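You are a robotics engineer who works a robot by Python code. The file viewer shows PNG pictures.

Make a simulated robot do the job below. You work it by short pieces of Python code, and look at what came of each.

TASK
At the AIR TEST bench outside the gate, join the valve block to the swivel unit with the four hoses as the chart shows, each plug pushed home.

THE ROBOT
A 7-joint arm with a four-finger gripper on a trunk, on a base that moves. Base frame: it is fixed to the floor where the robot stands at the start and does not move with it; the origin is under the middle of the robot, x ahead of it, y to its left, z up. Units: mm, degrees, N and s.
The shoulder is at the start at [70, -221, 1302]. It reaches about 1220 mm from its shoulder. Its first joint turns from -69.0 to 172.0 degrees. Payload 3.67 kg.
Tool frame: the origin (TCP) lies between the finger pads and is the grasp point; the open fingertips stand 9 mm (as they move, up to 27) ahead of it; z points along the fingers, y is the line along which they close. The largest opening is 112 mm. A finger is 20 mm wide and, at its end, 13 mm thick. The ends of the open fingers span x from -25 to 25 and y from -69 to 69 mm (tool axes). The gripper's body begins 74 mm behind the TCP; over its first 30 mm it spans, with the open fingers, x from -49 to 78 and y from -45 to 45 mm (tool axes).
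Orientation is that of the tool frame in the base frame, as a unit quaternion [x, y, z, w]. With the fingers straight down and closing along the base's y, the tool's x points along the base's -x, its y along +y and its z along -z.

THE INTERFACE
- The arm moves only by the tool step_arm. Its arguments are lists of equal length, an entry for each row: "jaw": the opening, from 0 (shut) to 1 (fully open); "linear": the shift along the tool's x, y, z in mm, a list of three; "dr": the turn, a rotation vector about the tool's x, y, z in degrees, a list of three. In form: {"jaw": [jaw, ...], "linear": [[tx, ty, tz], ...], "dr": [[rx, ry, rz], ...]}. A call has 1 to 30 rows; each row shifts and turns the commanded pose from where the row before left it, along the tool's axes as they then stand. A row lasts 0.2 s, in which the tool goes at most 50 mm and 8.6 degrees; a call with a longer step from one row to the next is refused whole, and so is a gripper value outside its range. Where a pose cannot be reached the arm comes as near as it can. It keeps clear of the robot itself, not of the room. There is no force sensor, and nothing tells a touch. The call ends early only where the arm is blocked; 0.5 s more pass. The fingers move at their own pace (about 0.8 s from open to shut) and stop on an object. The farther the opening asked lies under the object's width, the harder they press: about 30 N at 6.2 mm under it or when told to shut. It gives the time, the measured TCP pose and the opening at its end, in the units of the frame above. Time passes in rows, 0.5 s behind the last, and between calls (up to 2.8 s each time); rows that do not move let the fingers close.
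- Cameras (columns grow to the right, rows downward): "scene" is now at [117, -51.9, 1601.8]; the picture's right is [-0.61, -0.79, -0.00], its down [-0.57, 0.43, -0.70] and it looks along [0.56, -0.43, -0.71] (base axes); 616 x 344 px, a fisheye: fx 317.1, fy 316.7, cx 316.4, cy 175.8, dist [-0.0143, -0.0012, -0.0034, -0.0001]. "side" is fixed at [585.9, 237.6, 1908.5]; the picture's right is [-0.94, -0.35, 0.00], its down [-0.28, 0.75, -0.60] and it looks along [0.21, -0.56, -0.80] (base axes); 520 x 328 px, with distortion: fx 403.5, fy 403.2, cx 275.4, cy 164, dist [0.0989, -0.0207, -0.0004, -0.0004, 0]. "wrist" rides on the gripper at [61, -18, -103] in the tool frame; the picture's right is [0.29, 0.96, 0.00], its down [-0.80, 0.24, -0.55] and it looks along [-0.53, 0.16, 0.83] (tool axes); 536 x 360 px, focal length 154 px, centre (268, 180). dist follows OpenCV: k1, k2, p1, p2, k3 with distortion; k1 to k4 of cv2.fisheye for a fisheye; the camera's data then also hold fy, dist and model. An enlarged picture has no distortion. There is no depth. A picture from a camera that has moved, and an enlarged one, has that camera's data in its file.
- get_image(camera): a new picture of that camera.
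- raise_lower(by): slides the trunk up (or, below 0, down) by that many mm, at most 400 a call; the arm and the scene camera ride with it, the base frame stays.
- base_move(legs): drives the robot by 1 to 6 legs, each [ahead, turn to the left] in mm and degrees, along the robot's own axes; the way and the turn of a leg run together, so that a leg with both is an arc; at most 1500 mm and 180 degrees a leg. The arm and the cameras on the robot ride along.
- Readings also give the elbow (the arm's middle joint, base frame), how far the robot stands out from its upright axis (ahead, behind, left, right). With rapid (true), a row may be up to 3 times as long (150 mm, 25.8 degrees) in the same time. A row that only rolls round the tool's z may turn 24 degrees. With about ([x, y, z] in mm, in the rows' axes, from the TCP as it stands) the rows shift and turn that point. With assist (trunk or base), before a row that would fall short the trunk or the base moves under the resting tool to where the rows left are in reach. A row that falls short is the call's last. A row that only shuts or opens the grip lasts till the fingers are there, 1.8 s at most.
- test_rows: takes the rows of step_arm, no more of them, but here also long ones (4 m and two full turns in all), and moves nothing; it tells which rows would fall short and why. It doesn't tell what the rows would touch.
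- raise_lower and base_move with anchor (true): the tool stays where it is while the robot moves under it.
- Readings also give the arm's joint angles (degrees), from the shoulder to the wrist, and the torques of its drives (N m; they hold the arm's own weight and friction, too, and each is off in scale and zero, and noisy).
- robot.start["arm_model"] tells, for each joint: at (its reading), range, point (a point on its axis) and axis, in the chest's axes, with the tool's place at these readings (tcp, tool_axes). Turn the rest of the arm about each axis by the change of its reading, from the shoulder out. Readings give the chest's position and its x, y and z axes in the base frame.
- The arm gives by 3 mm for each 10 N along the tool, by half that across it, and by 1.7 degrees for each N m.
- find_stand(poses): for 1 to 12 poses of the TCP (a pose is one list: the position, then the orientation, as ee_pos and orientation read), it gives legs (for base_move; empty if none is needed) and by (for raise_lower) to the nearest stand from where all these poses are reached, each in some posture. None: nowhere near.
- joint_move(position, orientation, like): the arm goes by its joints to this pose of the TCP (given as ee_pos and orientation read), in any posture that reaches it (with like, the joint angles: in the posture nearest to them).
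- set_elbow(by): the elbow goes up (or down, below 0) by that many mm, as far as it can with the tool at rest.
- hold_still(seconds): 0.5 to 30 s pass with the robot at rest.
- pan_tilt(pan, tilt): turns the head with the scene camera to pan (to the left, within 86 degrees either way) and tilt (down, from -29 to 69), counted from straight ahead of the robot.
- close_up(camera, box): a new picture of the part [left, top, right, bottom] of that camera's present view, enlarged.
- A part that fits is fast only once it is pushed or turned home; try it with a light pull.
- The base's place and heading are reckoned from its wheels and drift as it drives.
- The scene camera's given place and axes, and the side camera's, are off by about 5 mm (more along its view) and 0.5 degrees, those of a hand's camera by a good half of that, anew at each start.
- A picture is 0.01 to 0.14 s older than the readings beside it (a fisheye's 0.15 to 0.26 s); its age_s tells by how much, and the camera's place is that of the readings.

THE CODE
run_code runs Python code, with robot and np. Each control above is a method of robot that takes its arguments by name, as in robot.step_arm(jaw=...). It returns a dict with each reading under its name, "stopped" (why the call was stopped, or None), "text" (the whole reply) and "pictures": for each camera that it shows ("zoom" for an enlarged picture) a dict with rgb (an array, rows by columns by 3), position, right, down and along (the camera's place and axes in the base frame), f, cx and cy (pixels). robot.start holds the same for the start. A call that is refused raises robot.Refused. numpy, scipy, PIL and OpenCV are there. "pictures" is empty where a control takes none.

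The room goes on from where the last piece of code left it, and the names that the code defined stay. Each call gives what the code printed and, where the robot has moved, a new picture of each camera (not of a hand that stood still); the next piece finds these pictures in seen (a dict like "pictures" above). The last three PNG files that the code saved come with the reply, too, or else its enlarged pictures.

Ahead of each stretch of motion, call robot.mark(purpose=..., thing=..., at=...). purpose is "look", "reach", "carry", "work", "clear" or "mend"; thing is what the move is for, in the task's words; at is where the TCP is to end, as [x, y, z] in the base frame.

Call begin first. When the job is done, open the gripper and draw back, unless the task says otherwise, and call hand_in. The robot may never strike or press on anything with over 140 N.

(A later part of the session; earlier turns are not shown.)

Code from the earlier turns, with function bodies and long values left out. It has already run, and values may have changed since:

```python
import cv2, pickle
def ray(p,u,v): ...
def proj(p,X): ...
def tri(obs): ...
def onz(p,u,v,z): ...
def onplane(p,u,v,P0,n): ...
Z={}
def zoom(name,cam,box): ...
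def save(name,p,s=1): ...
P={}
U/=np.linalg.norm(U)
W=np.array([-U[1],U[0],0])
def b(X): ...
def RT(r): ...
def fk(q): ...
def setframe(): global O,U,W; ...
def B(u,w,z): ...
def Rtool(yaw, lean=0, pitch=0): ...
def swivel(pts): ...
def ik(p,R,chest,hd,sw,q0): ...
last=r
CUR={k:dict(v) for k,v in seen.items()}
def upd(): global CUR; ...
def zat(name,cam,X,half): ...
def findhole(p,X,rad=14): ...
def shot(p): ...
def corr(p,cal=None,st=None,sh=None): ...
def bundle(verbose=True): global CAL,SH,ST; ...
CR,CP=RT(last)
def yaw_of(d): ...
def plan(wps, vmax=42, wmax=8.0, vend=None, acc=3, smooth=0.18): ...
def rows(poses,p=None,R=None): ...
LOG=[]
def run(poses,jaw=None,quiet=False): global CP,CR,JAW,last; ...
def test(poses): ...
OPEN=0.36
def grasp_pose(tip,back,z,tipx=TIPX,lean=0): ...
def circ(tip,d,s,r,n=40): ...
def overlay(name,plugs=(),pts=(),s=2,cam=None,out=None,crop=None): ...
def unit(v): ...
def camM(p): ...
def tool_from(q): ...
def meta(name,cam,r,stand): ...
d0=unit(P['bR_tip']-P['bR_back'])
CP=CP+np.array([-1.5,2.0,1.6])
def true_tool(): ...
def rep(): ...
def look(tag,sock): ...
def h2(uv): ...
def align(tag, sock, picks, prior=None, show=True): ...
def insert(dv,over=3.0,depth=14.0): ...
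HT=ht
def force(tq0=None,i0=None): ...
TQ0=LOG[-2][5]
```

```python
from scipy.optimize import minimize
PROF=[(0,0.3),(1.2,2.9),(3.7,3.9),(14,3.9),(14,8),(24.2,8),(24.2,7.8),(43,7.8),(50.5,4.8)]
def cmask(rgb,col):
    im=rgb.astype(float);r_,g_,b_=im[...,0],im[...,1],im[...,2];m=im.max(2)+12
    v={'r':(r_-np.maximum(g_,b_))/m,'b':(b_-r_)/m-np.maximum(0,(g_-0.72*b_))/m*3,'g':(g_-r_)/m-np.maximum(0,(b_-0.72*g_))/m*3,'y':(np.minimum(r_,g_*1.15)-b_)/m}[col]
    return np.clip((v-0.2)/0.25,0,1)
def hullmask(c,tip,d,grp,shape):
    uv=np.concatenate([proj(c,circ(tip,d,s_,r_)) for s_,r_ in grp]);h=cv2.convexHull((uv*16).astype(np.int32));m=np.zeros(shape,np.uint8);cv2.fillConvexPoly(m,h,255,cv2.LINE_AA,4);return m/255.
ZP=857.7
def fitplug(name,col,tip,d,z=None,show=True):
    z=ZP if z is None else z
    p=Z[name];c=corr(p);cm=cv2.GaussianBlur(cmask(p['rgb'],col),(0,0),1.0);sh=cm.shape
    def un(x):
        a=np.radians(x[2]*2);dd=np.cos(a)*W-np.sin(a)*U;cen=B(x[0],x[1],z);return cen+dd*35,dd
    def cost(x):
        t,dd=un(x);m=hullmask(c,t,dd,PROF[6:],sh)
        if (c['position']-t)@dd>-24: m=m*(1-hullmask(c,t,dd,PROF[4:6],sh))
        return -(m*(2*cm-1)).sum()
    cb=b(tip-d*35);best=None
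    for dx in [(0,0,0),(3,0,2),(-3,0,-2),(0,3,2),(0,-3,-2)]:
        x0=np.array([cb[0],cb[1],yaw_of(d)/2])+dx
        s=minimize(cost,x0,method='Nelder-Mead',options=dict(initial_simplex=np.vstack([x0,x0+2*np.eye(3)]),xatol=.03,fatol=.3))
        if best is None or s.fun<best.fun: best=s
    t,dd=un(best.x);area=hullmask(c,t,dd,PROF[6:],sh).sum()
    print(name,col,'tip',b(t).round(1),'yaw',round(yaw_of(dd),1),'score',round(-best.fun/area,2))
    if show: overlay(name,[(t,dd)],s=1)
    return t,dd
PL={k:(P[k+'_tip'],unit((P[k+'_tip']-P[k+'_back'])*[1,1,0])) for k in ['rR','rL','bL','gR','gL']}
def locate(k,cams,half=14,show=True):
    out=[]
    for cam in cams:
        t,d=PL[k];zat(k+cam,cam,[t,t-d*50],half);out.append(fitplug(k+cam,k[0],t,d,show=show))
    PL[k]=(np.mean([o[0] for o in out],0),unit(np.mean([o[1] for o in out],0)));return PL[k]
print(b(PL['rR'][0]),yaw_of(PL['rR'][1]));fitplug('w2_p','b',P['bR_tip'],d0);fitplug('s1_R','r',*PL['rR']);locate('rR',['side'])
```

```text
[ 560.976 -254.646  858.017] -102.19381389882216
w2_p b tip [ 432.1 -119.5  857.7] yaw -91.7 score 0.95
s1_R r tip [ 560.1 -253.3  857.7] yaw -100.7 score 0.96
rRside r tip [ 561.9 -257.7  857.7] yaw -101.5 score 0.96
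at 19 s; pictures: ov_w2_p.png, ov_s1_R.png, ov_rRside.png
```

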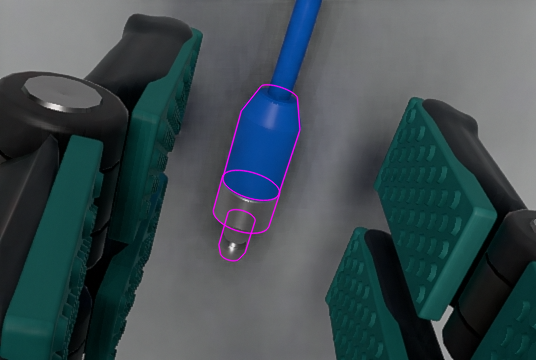

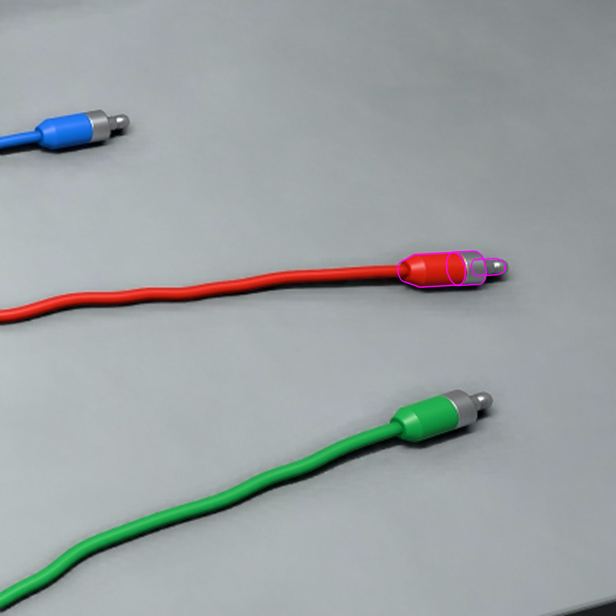

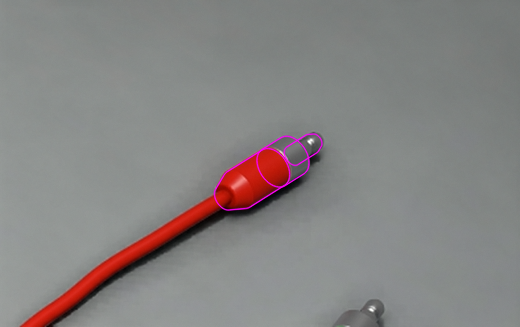

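```python
ZG=878.5
def gpose(k,tipx=-47.0,lean=0):
    t,d=PL[k];R=Rtool(yaw_of(d),lean);ax=np.array([t[0],t[1],ZP]);return ax-R@np.array([tipx,-1.3,ZG-ZP]),R
def release(what):
    up=CP+[0,0,48];robot.mark(purpose='clear',thing=what,at=up.tolist())
    return run([(CP,CR)],jaw=OPEN,quiet=True)
def goto_plug(k,what,via=(),hover=32,**kw):
    pg,Rg=gpose(k,**kw);ph=pg+[0,0,hover]
    ps=plan([(CP+[0,0,42]-W*4,CR)]+list(via)+[(ph+[0,0,30],Rg),(ph,Rg)]);test(ps)
    robot.mark(purpose='reach',thing=what,at=pg.tolist());run(ps)
    locate(k,['wrist'],half=22);R,p=true_tool();print('tip in tool',(R.T@(PL[k][0]-p)).round(1),'yaw diff',round(yaw_of(PL[k][1])-yaw_of(-R[:,0]),1))
release('blue hose plug in CLOSE')
goto_plug('rR','red hose, right plug',via=[(B(430,-140,980),Rtool(-45))])
```

```text
18 every row is in reach
t 23.6 tcp(b) [ 515.4 -245.4  909.7] true-cmd(b) [-0.7  1.7 -0.8] rot [-0.04  0.2  -0.09] gap 40.8 
 q [114.4, 8.6, -44.3, 101.6, 66.4, -40.5, 12.9] tq [46.97, -11.1, -13.72, -3.99, 0.24, 0.18, 0.02] elbow [ 195. -284. 1490.] chest z 1301.3
rRwrist r tip [ 561.5 -257.7  857.7] yaw -101.8 score 0.94
tip in tool [-47.8  -3.   51.8] yaw diff -0.3
at 24 s; pictures: scene, wrist, side, ov_rRwrist.png
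```

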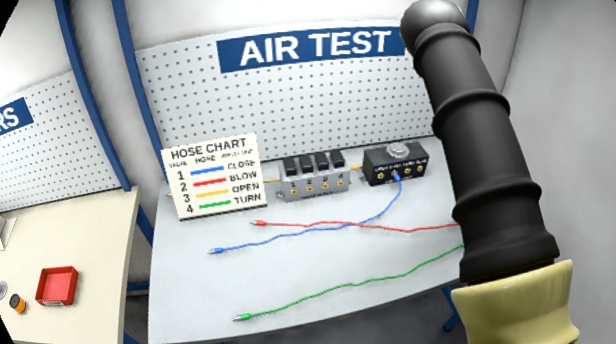

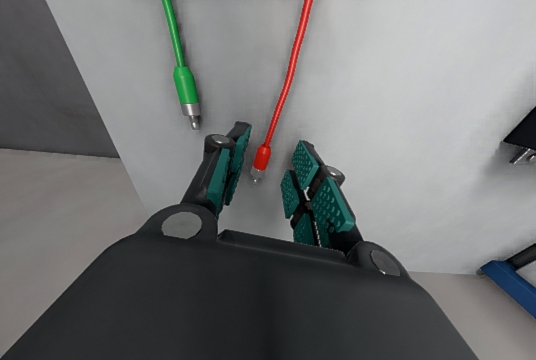

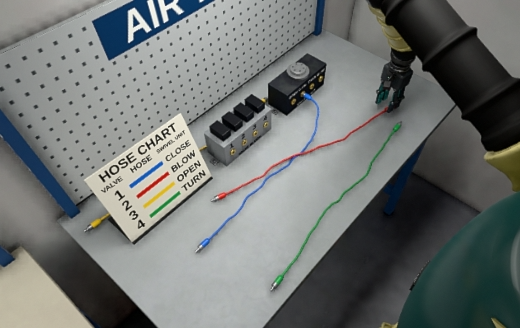

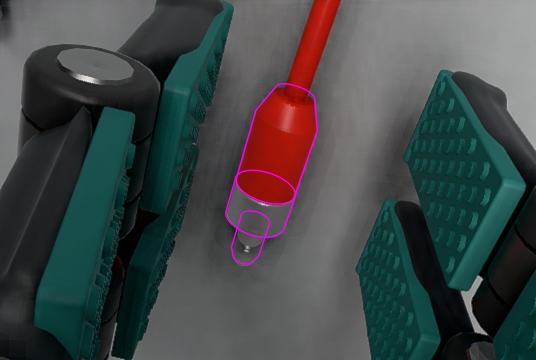

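```python
def grip(k,**kw):
    global HT
    R,p=true_tool();pg,Rg=gpose(k,**kw);tgt=pg+(CP-p)*0.5
    ps=plan([(tgt,Rg)],vmax=18,acc=2)
    run(ps+[ps[-1]]*2,jaw=[OPEN]*(len(ps)+1)+[0])
    R,p=true_tool();HT=R.T@(PL[k][0]-p);HT[1]=-1.4;print('HT',HT)
    zat('wg','wrist',[p+R@HT,p+R@(HT+[50,0,0])],14);overlay('wg',[(p+R@HT,-R[:,0])],s=1)
grip('rR')
```

```text
t 25.1 tcp(b) [ 516.1 -246.7  879. ] true-cmd(b) [0.1 1.1 0.1] rot [-0.05  0.32 -0.35] gap 15.4 
 q [112.5, 10.3, -42.0, 100.5, 67.6, -38.2, 11.9] tq [46.53, -9.39, -13.18, -4.18, 0.25, 0.16, -0.06] elbow [ 211. -283. 1468.] chest z 1301.2
HT [-46.763  -1.4    21.014]
at 25 s; pictures: scene, wrist, side, ov_wg.png
```

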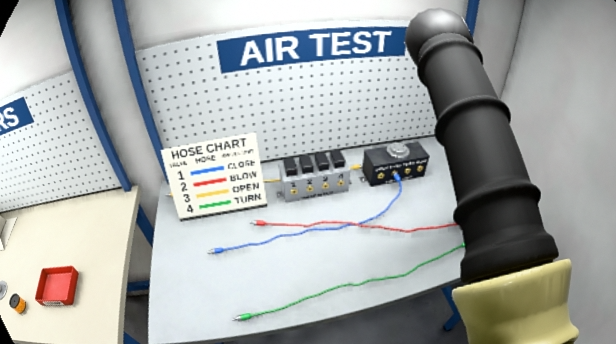

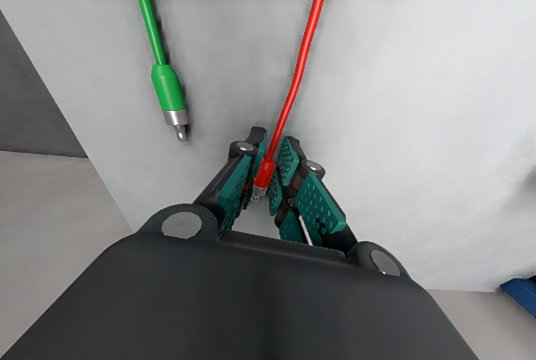

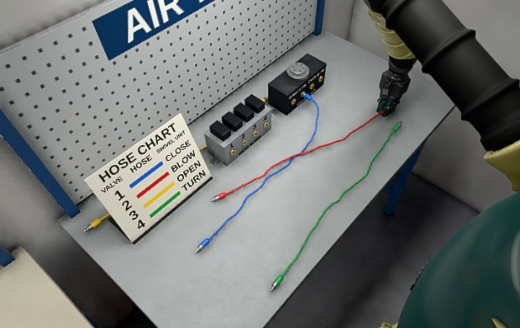

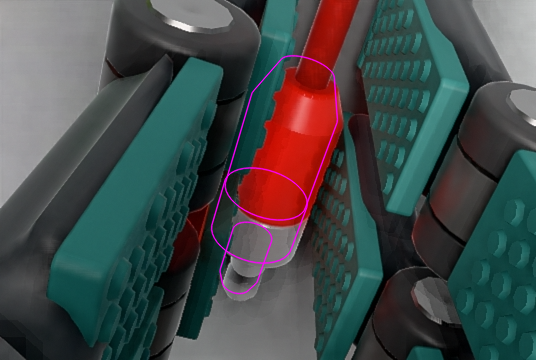

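```python
SHIFT=U*1.3+W*0.5+np.array([0,0,0.3])
def carry(sock,what,via=(),gap=13,lift=30,Ri=None,vmax=36):
    Ri=Rtool(0) if Ri is None else Ri;pre=P[sock]+SHIFT-W*gap-Ri@HT
    ps=plan(([(CP+[0,0,lift],CR)] if lift else [])+list(via)+[(pre-W*28+[0,0,6],Ri),(pre,Ri)],vmax=vmax);test(ps)
    robot.mark(purpose='carry',thing=what,at=pre.tolist());return run(ps)
HT=np.array([-47.5,-0.8,21.0])
carry('S4','red hose plug to BLOW',via=[(B(475,-170,935),Rtool(-45))]);look('8','S4');TQ0=last['joint torques']
```

```text
18 every row is in reach
t 29.2 tcp(b) [456.3 -60.6 919.8] true-cmd(b) [ 0.2 -0.6 -0.3] rot [ 0.07 -0.02 -0.22] gap 15.9 
 q [114.7, 10.5, -29.8, 81.4, 36.1, -40.8, -51.4] tq [54.25, -9.73, -9.03, -7.81, 0.21, 0.23, -0.01] elbow [ 206. -288. 1486.] chest z 1301.1
w8 None [[233.668 293.159]] tip [[242.527 249.068]]
si8 (np.float64(240.63202247191012), np.float64(156.66292134831463), np.float64(27.62069675013626)) [[239.625 155.714]] tip [[279.942 174.437]]
at 29 s; pictures: scene, wrist, side, ov_w8.png, ov_si8.png
```

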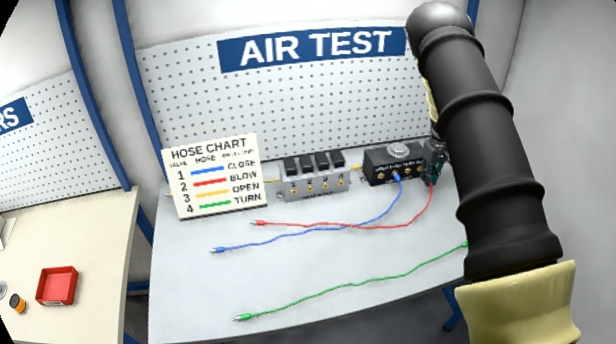

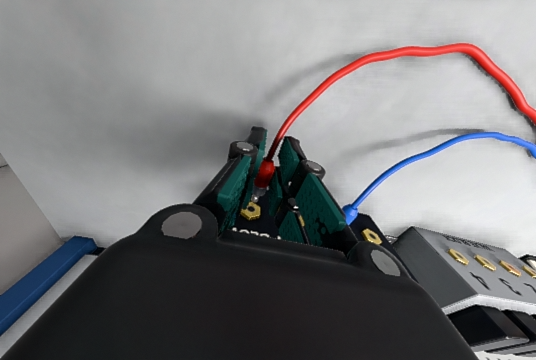

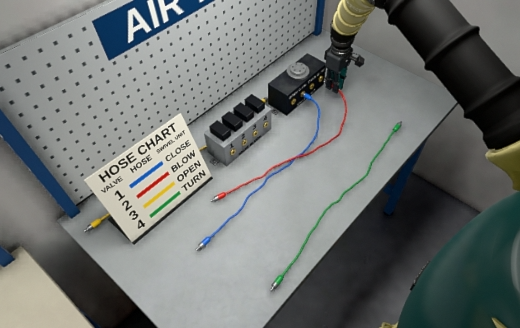

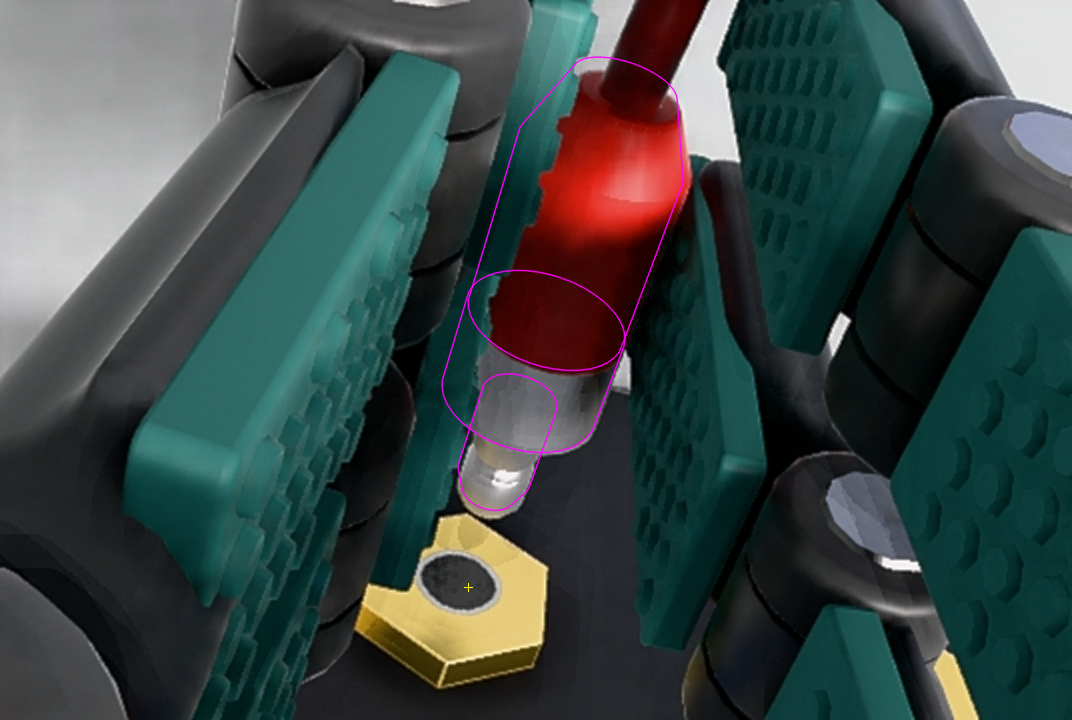

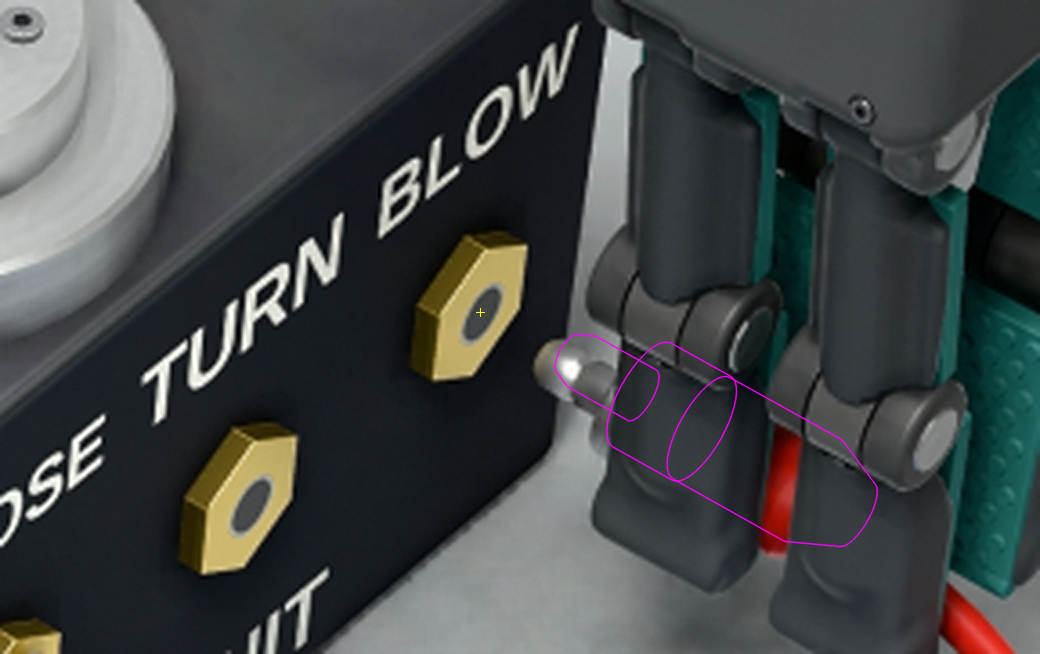

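```python
ht,d,s,dv=align('8','S4',{'w8':{'nip':(494,484),'back':(631,97),'hole':(458,582)},'si8':{'nip':(560,367),'hole':(482,314)}})
zat('w8b','wrist',[true_tool()[1]+true_tool()[0]@ht],13)
```

```text
chi2 5.6 tip in tool [-49.62  -0.35  21.72] plug yaw -0.6 pitch 1.6 socket shift [ 1.19 -0.44  0.06] off [-0.    0.   -0.82  0.77]
socket - tip (u,w,z) [ 0.34 10.52  0.8 ] sd [0.27 0.44 0.5 ]
at 29 s; pictures: ov_w8.png, ov_si8.png
```

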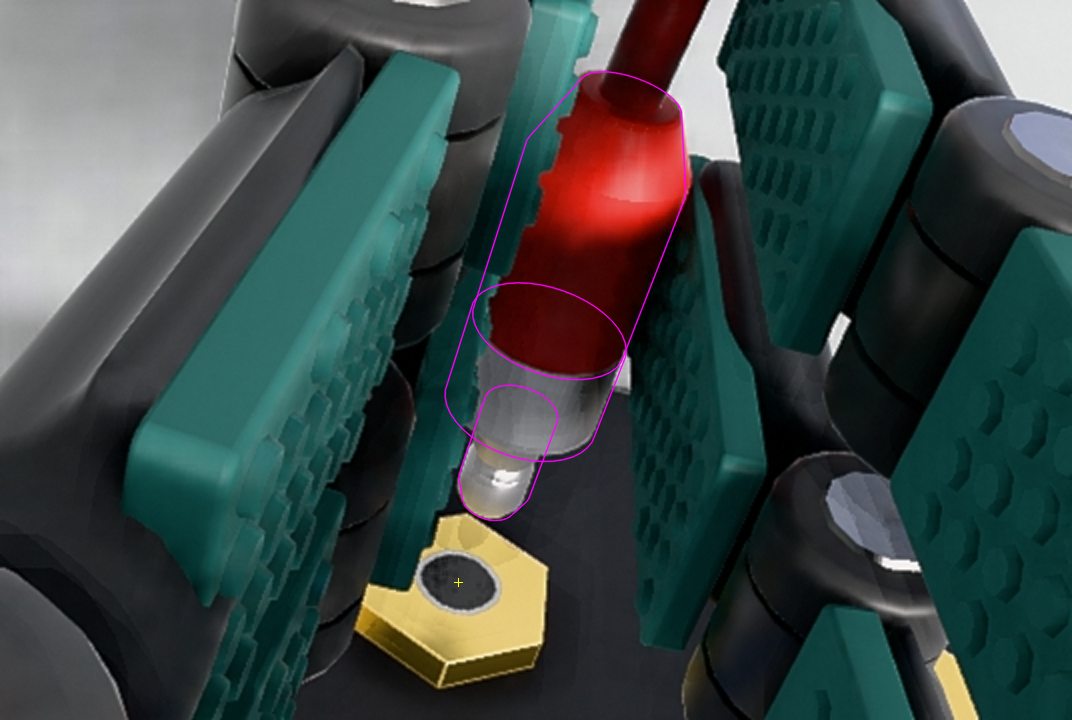

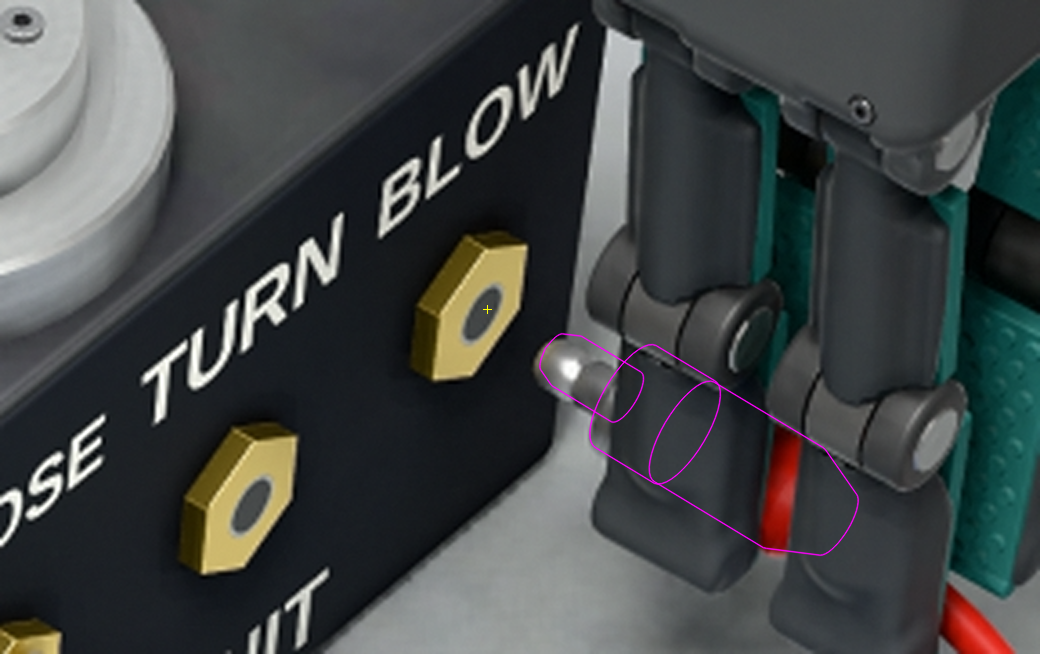

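```python
def insert(dv,extra=22.0):
    lat=dv-W*(dv@W);gap=dv@W;p0=CP.copy();tot=gap+extra
    ws=list(np.linspace(0,gap-1,3)[1:])+list(np.linspace(gap-1,tot,7)[1:])
    return [(p0+lat*min(1,(i+1)/2)+W*w_,CR) for i,w_ in enumerate(ws)]
def push(sock,what,dv,extra=22.0):
    global WHOME
    w0=b(true_tool()[1])[1];ps=insert(dv,extra);robot.mark(purpose='work',thing=what,at=ps[-1][0].tolist())
    run(ps);WHOME=b(true_tool()[1])[1];print('force',force(TQ0),'depth',round(WHOME-w0-dv@W,1));zat('wh','wrist',[P[sock]],16)
def pull(sock,by=9):
    run([(CP-W*by/2,CR),(CP-W*by,CR)]);print('force',force(TQ0),'came back',round(WHOME-b(true_tool()[1])[1],1));zat('wp','wrist',[P[sock]],16)
HT=ht;push('S4','red hose plug into BLOW',dv)
```

```text
t 31.1 tcp(b) [455.9 -34.4 920.2] true-cmd(b) [-0.6 -6.8 -0.8] rot [-0.1   0.55 -0.23] gap 15.7 
 q [112.2, 9.8, -30.7, 76.1, 36.0, -44.9, -48.9] tq [61.41, -15.09, -5.81, -15.79, 2.06, 4.02, 0.02] elbow [ 201. -278. 1464.] chest z 1300.1
force [ 3.9 18.4 -5.1] depth 15.8
at 31 s; pictures: scene, wrist, side, 115_zoom.png
```

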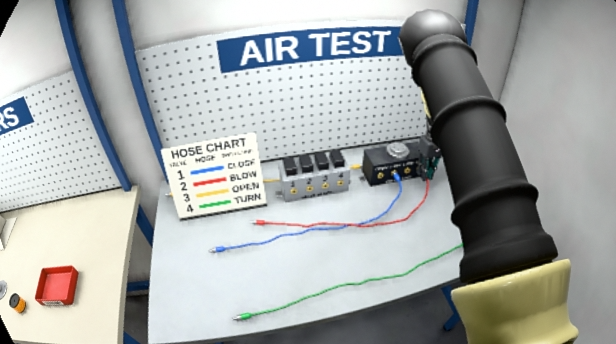

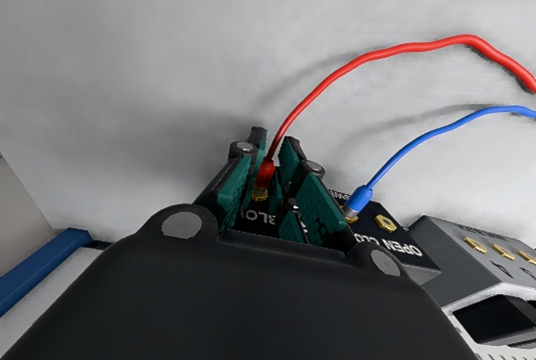

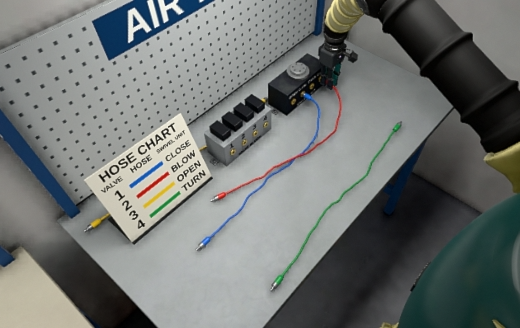

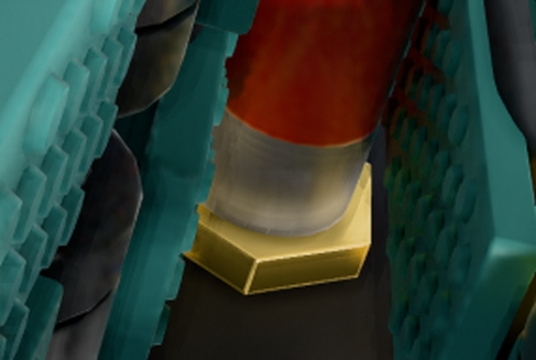

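```python
pull('S4',9.5);locate('rL',['scene','side'],show=False);zat('w_b','wrist',[P['S2'],P['S2']-W*50],20);zat('sc_all','scene',[B(-330,-150,850),B(200,-250,850),B(0,0,950)],10)
```

```text
t 31.9 tcp(b) [455.7 -34.8 921.9] true-cmd(b) [-0.8  2.2  0.9] rot [ 0.11  0.1  -0.1 ] gap 15.7 
 q [112.9, 9.9, -30.5, 77.3, 36.2, -43.6, -49.3] tq [54.14, -11.23, -6.81, -6.51, 0.22, -1.36, -0.07] elbow [ 203. -280. 1467.] chest z 1299.8
force [-5.2 -3.9  3.1] came back 0.5
rLscene r tip [-154.2  -51.9  857.7] yaw 67.4 score 0.96
rLside r tip [-155.8  -53.2  857.7] yaw 68.8 score 0.89
at 32 s; pictures: scene, wrist, side, 123_zoom.png, 124_zoom.png, 125_zoom.png
```

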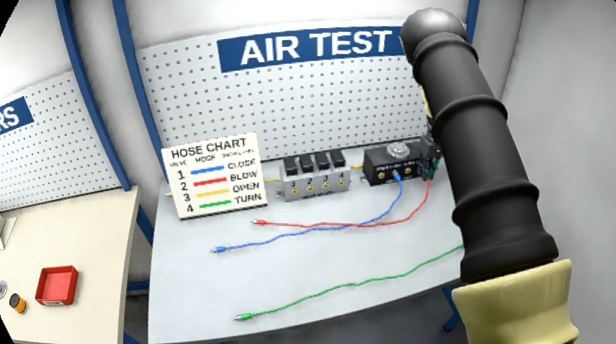

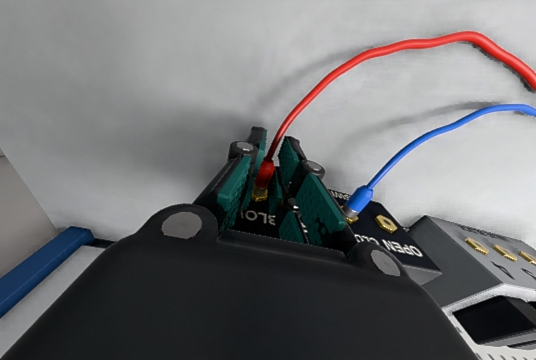

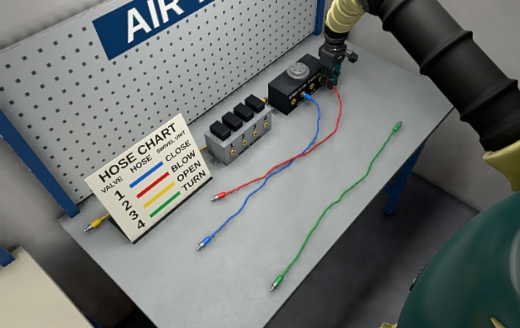

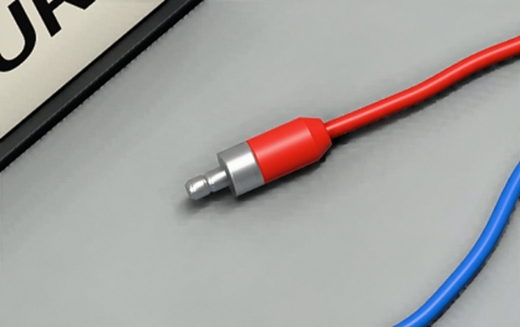

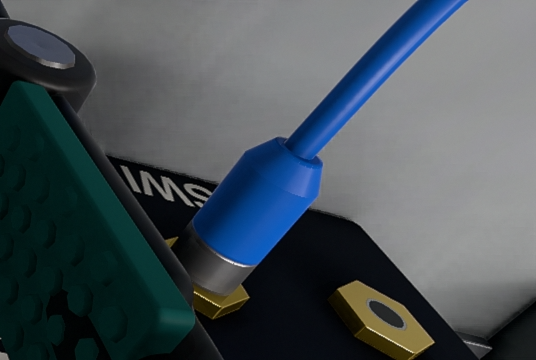

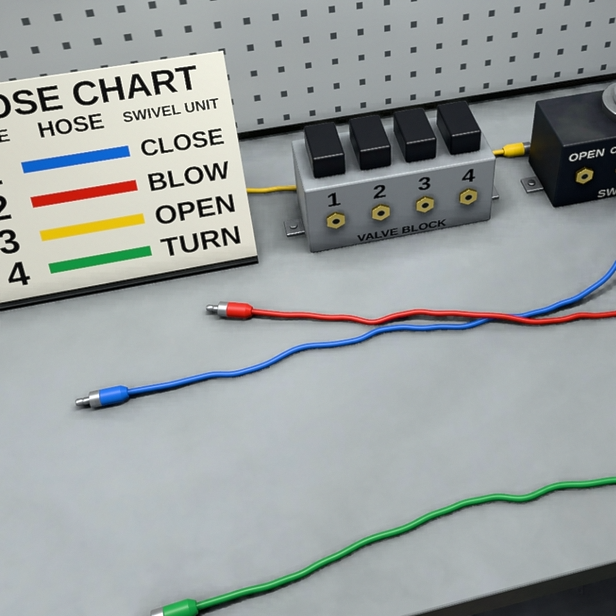

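```python
release('red hose plug in BLOW')
goto_plug('rL','red hose, left plug',via=[(B(380,-95,990),Rtool(8)),(B(0,-105,985),Rtool(56))])
```

```text
20 every row is in reach
t 37.0 tcp(b) [-112.2  -71.4  911.8] true-cmd(b) [-0.3 -0.1  1.3] rot [-0.13 -0.16  0.02] gap 39.5 
 q [122.5, -16.0, 6.8, 93.1, 6.2, -28.1, -56.2] tq [52.63, 11.6, -0.94, -7.04, 0.33, 0.15, 0.11] elbow [ -50. -322. 1539.] chest z 1301.4
rLwrist r tip [-154.7  -51.7  857.7] yaw 69.7 score 0.95
tip in tool [-46.6  -2.5  54.2] yaw diff 1.7
at 37 s; pictures: scene, wrist, side, ov_rLwrist.png
```

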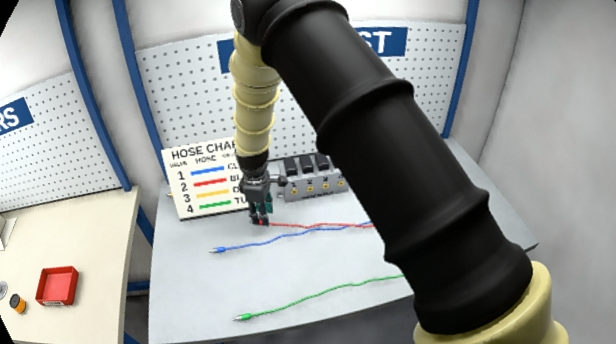

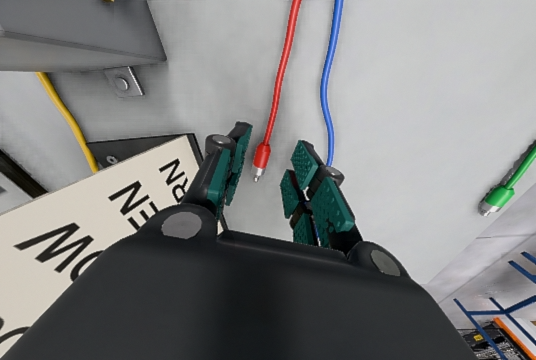

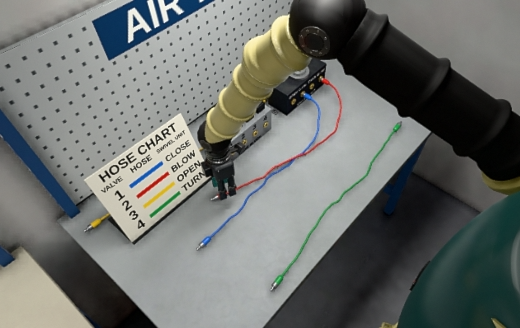

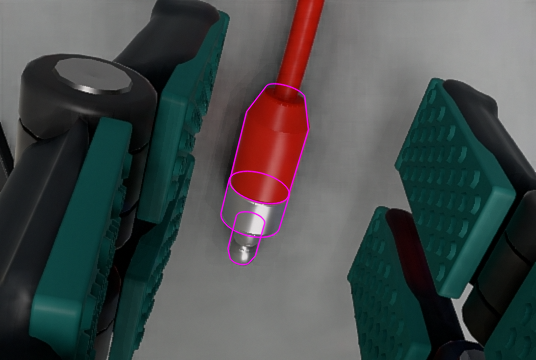

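```python
grip('rL')
```

```text
t 38.6 tcp(b) [-110.6  -69.5  879.9] true-cmd(b) [ 0.3 -0.3  2.1] rot [-0.15 -0.08 -0.05] gap 15.8 
 q [119.1, -15.8, 6.4, 91.3, 4.9, -26.8, -57.2] tq [51.96, 9.42, -0.84, -6.97, 0.2, 0.21, 0.11] elbow [ -50. -308. 1514.] chest z 1301.4
HT [-47.467  -1.4    22.29 ]
at 39 s; pictures: scene, wrist, side, ov_wg.png
```

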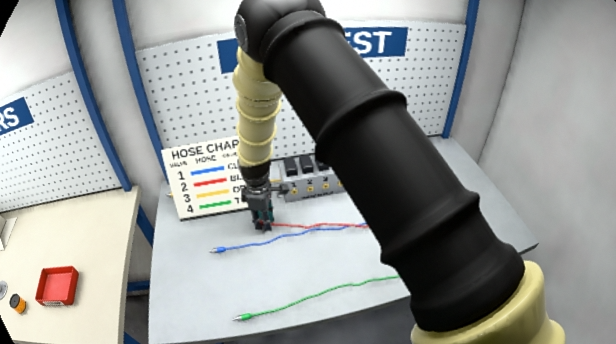

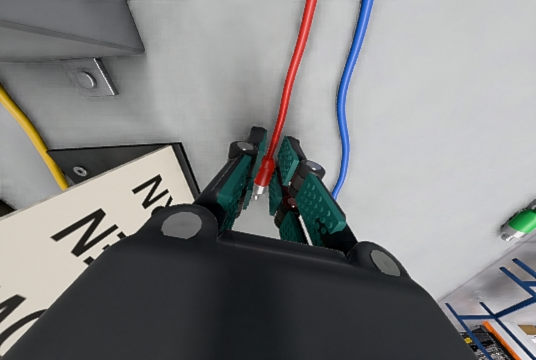

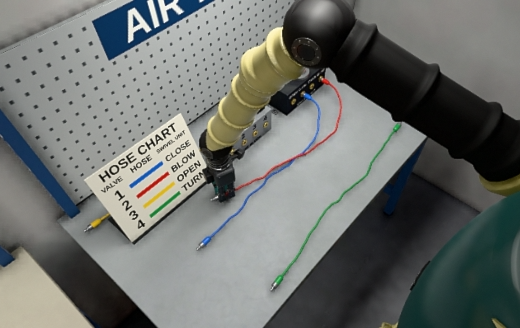

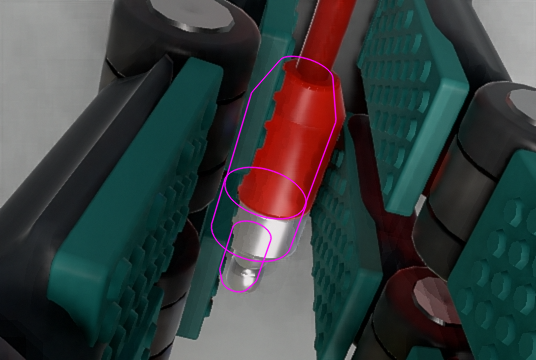

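```python
for nm,o in {'sol1 tfl':[('s1_v',63,163),('si_valve',192,178)],'sol1 tfr':[('s1_v',144,153),('si_valve',222,154)],'sol4 tbr':[('s1_v',460,23),('si_valve',306,17)],'sol4 tfr':[('s1_v',493,96),('si_valve',359,49)]}.items():
    X,e=tri([(corr(Z[n]),u,v) for n,u,v in o]);print(nm,b(X).round(1),e)
HT=np.array([-48.0,-0.6,22.3])
carry('V2','red hose plug to valve 2',via=[(B(-30,-115,932),Rtool(35))]);look('9','V2');TQ0=last['joint torques']
```

```text
sol1 tfl [-17.6  15.3 986.9] [0.2, 0.2]
sol1 tfr [ 17.4  19.4 981.4] [0.3, 0.3]
sol4 tbr [176.9  82.  971.7] [1.3, 1.3]
sol4 tfr [171.1  17.6 981.1] [1.1, 1.1]
14 every row is in reach
t 41.8 tcp(b) [ 52.7 -60.2 922.9] true-cmd(b) [-0.   0.4  1.4] rot [ 0.2   0.05 -0.02] gap 15.8 
 q [122.6, -13.5, -8.6, 96.3, 29.6, -29.9, -19.4] tq [53.22, 5.74, -5.18, -6.94, 0.27, 0.09, 0.06] elbow [ -21. -316. 1547.] chest z 1301.3
w9 None [[233.2   290.427]] tip [[240.096 253.912]]
si9 (np.float64(236.77959927140256), np.float64(154.34426229508196), np.float64(33.220208011818194)) [[236.137 152.74 ]] tip [[275.256 170.251]]
at 42 s; pictures: scene, wrist, side, ov_w9.png, ov_si9.png
```

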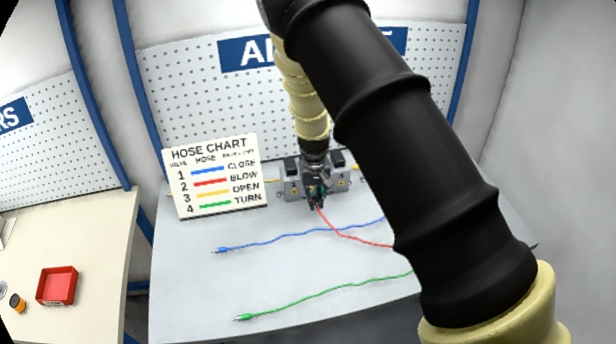

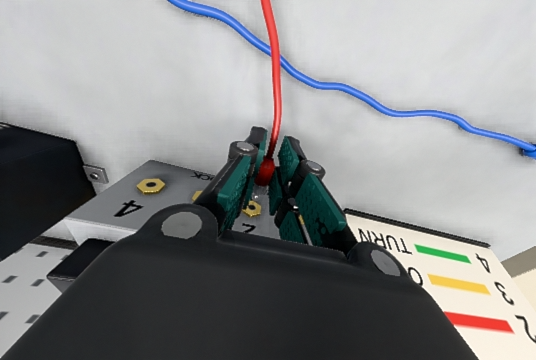

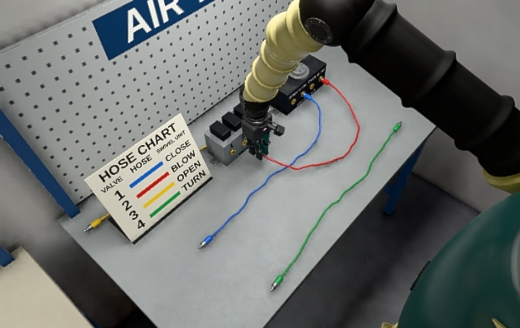

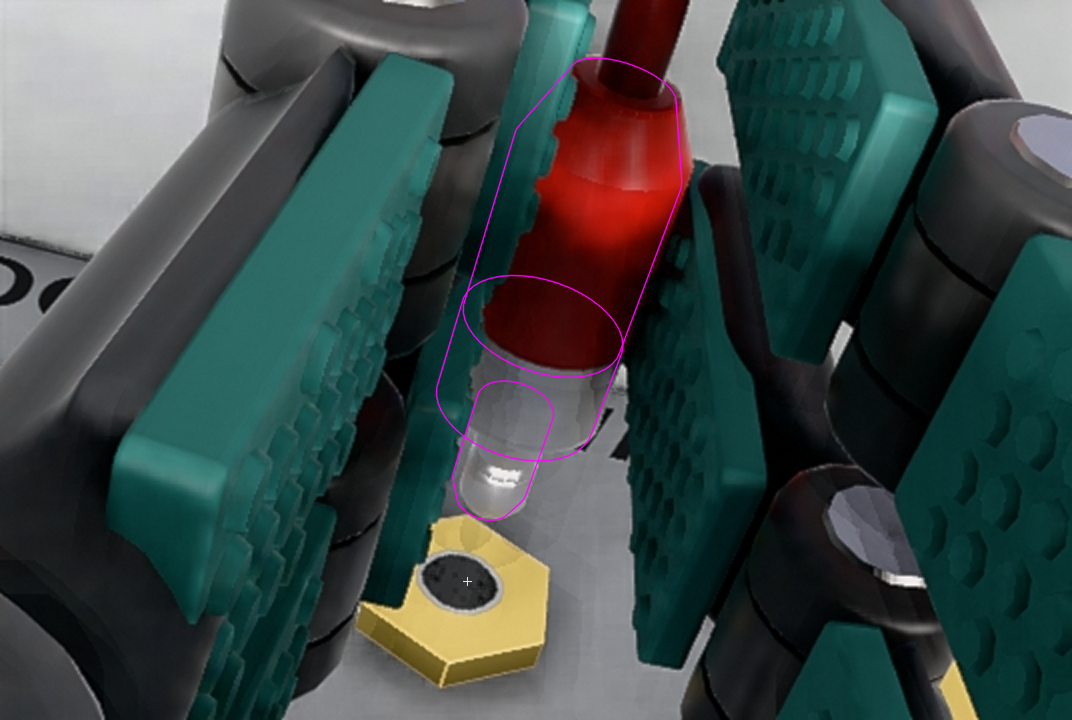

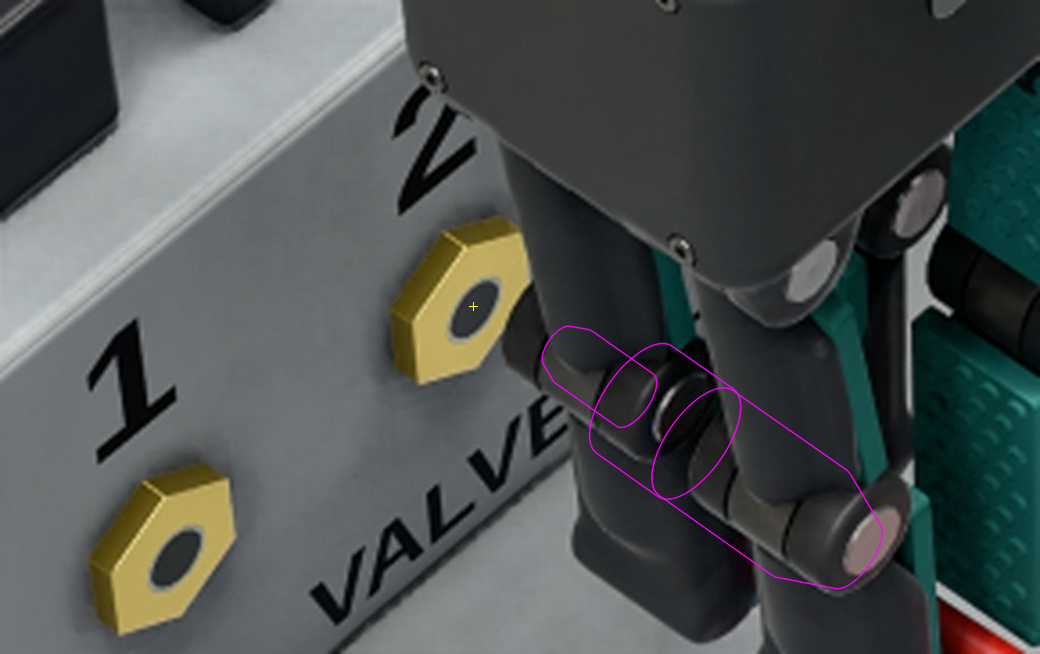

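```python
ht,d,s,dv=align('9','V2',{'w9':{'nip':(493,484),'back':(628,86),'hole':(461,582)}},prior=np.array([-48.7,-0.6,22.0]),show=False)
R,p=true_tool();zat('sc9','scene',[p+R@ht,P['V1'],P['V3']],10);overlay('sc9',[(p+R@ht,d)],[P['V1'],P['V2'],P['V3']],s=1.5);
```

```text
chi2 0.7 tip in tool [-48.15  -0.21  22.28] plug yaw -0.1 pitch 0.5 socket shift [0.58 0.18 0.09] off [-0. -0.]
socket - tip (u,w,z) [-0.38 12.14 -1.63] sd [0.34 1.16 1.28]
at 42 s; pictures: ov_sc9.png
```

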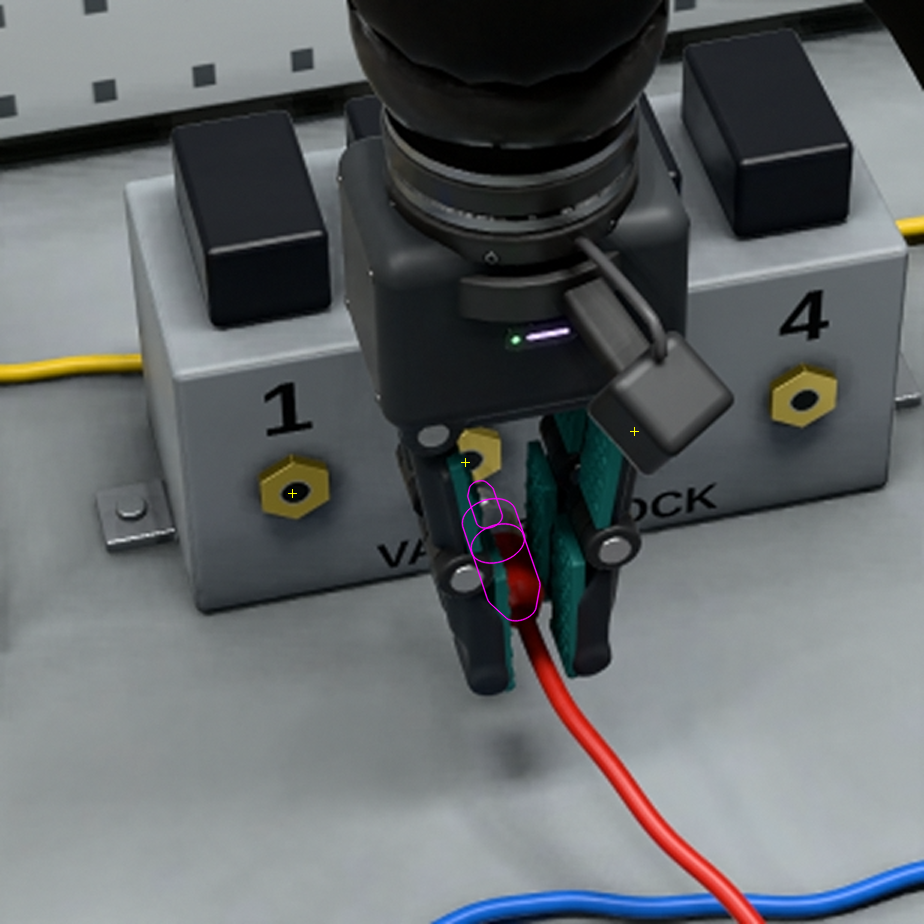

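```python
zat('w9c','wrist',[P['V4']],20);print(findhole(Z['w9c'],P['V4']),proj(corr(Z['w9c']),P['V4']),Z['w9c']['f'])
HT=ht;dv=-0.3*U+11.9*W+np.array([0,0,-1.3]);push('V2','red hose plug into valve 2',dv)
```

```text
(np.float64(260.1318485523385), np.float64(176.5173719376392), np.float64(55.319127203980756)) [[263.746 176.295]] 1382.1
t 43.7 tcp(b) [ 52.  -31.5 922. ] true-cmd(b) [-0.3 -4.9  1.9] rot [-0.08  0.4  -0.1 ] gap 15.8 
 q [120.5, -13.2, -9.7, 91.3, 28.6, -33.2, -18.2] tq [57.4, 4.62, -7.99, -13.77, 0.61, 3.87, 0.14] elbow [ -18. -311. 1527.] chest z 1302.2
force [ 2.3 15.5 -5.5] depth 16.7
at 44 s; pictures: scene, wrist, side, 150_zoom.png, 155_zoom.png
```

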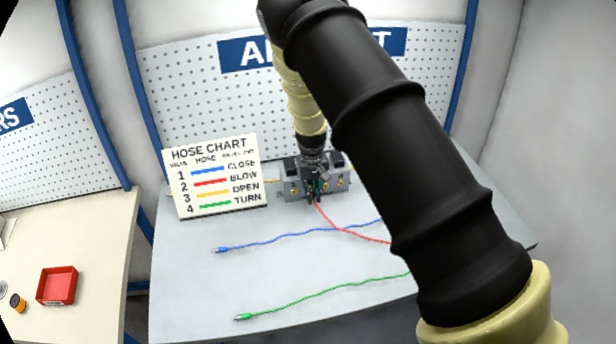

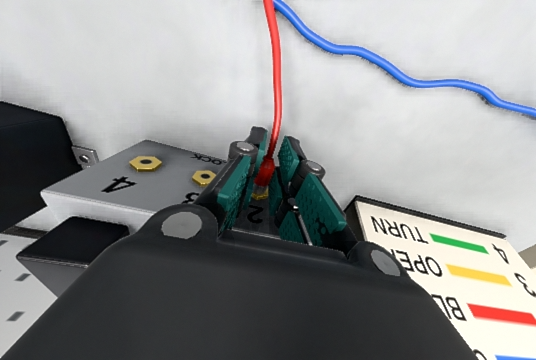

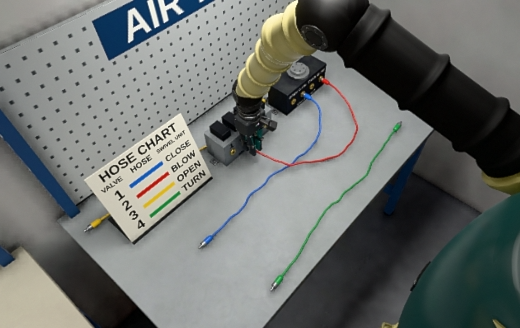

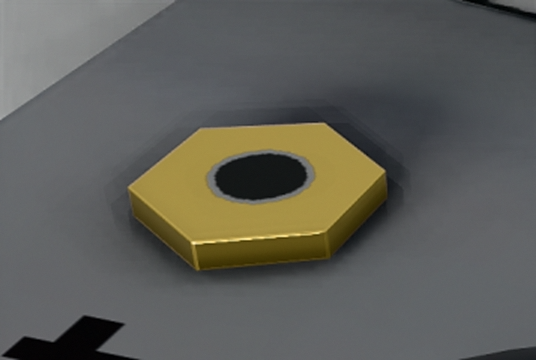

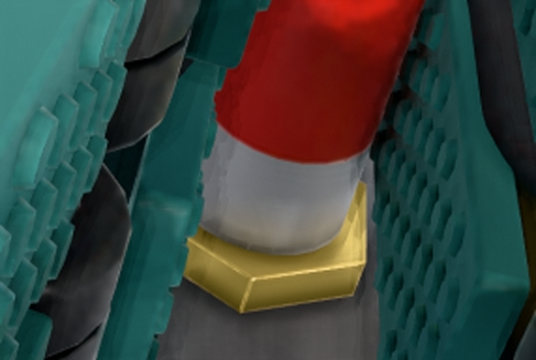

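```python
pull('V2',9)
t=onz(corr(CUR['side']),199,247,ZP);bk=onz(corr(CUR['side']),212,237,ZP);PL['bL']=(t,unit(t-bk));locate('bL',['scene','side'],half=16)
```

```text
t 44.4 tcp(b) [ 51.3 -31.3 921.7] true-cmd(b) [-1.1  4.4  1.6] rot [-0.2  -0.32 -0.05] gap 15.8 
 q [120.9, -13.2, -9.4, 92.1, 28.8, -31.9, -18.3] tq [51.28, 4.5, -4.06, -5.33, 0.11, -1.62, -0.05] elbow [ -20. -309. 1531.] chest z 1302.2
force [-1.9 -6.7  4.3] came back -0.2
bLscene b tip [-284.1 -141.1  857.7] yaw 85.2 score 0.99
bLside b tip [-285.8 -143.7  857.7] yaw 89.1 score 0.86
at 44 s; pictures: scene, wrist, side, ov_bLscene.png, ov_bLside.png
```

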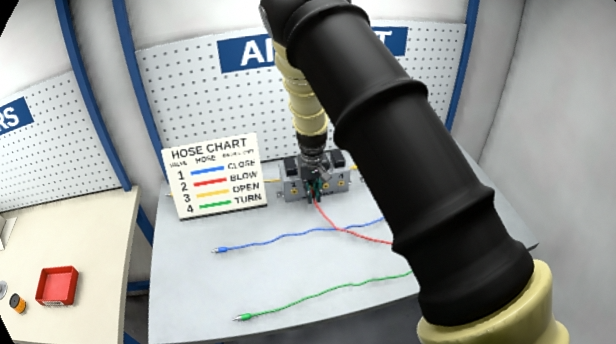

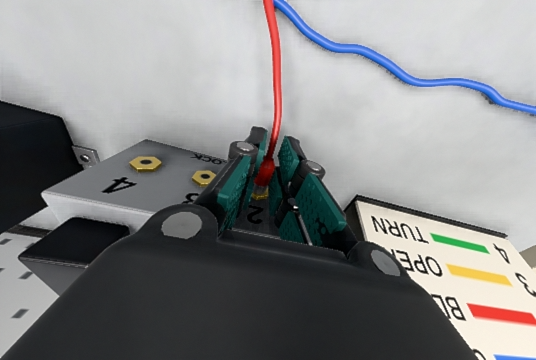

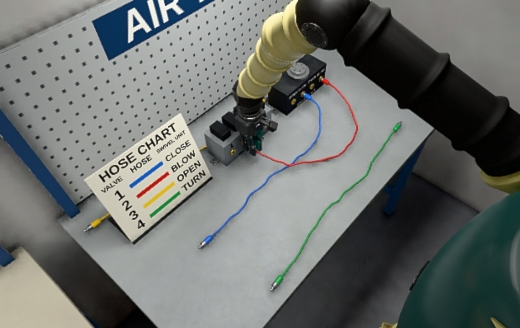

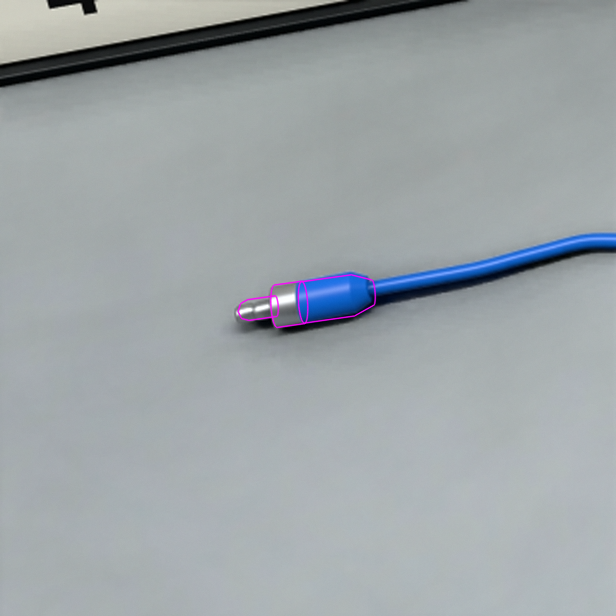

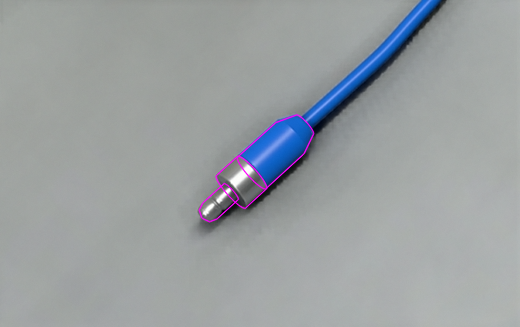

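```python
PL['bL']=(B(-285.6,-142.8,ZP),-Rtool(88.5)[:,0])
release('red hose plug in valve 2')
goto_plug('bL','blue hose, left plug',via=[(B(-60,-110,980),Rtool(35))])
```

```text
16 every row is in reach
t 48.9 tcp(b) [-239.1 -147.2  912. ] true-cmd(b) [-0.4 -1.9  1.5] rot [0.07 0.07 0.03] gap 40.9 
 q [122.9, -16.1, 22.8, 96.6, -24.1, -27.5, -41.2] tq [48.98, 14.33, 4.11, -6.28, 0.34, 0.17, 0.11] elbow [ -63. -328. 1542.] chest z 1303.5
bLwrist b tip [-285.8 -141.3  857.7] yaw 89.2 score 0.95
tip in tool [-46.9  -4.6  54.3] yaw diff 0.7
at 49 s; pictures: scene, wrist, side, ov_bLwrist.png
```

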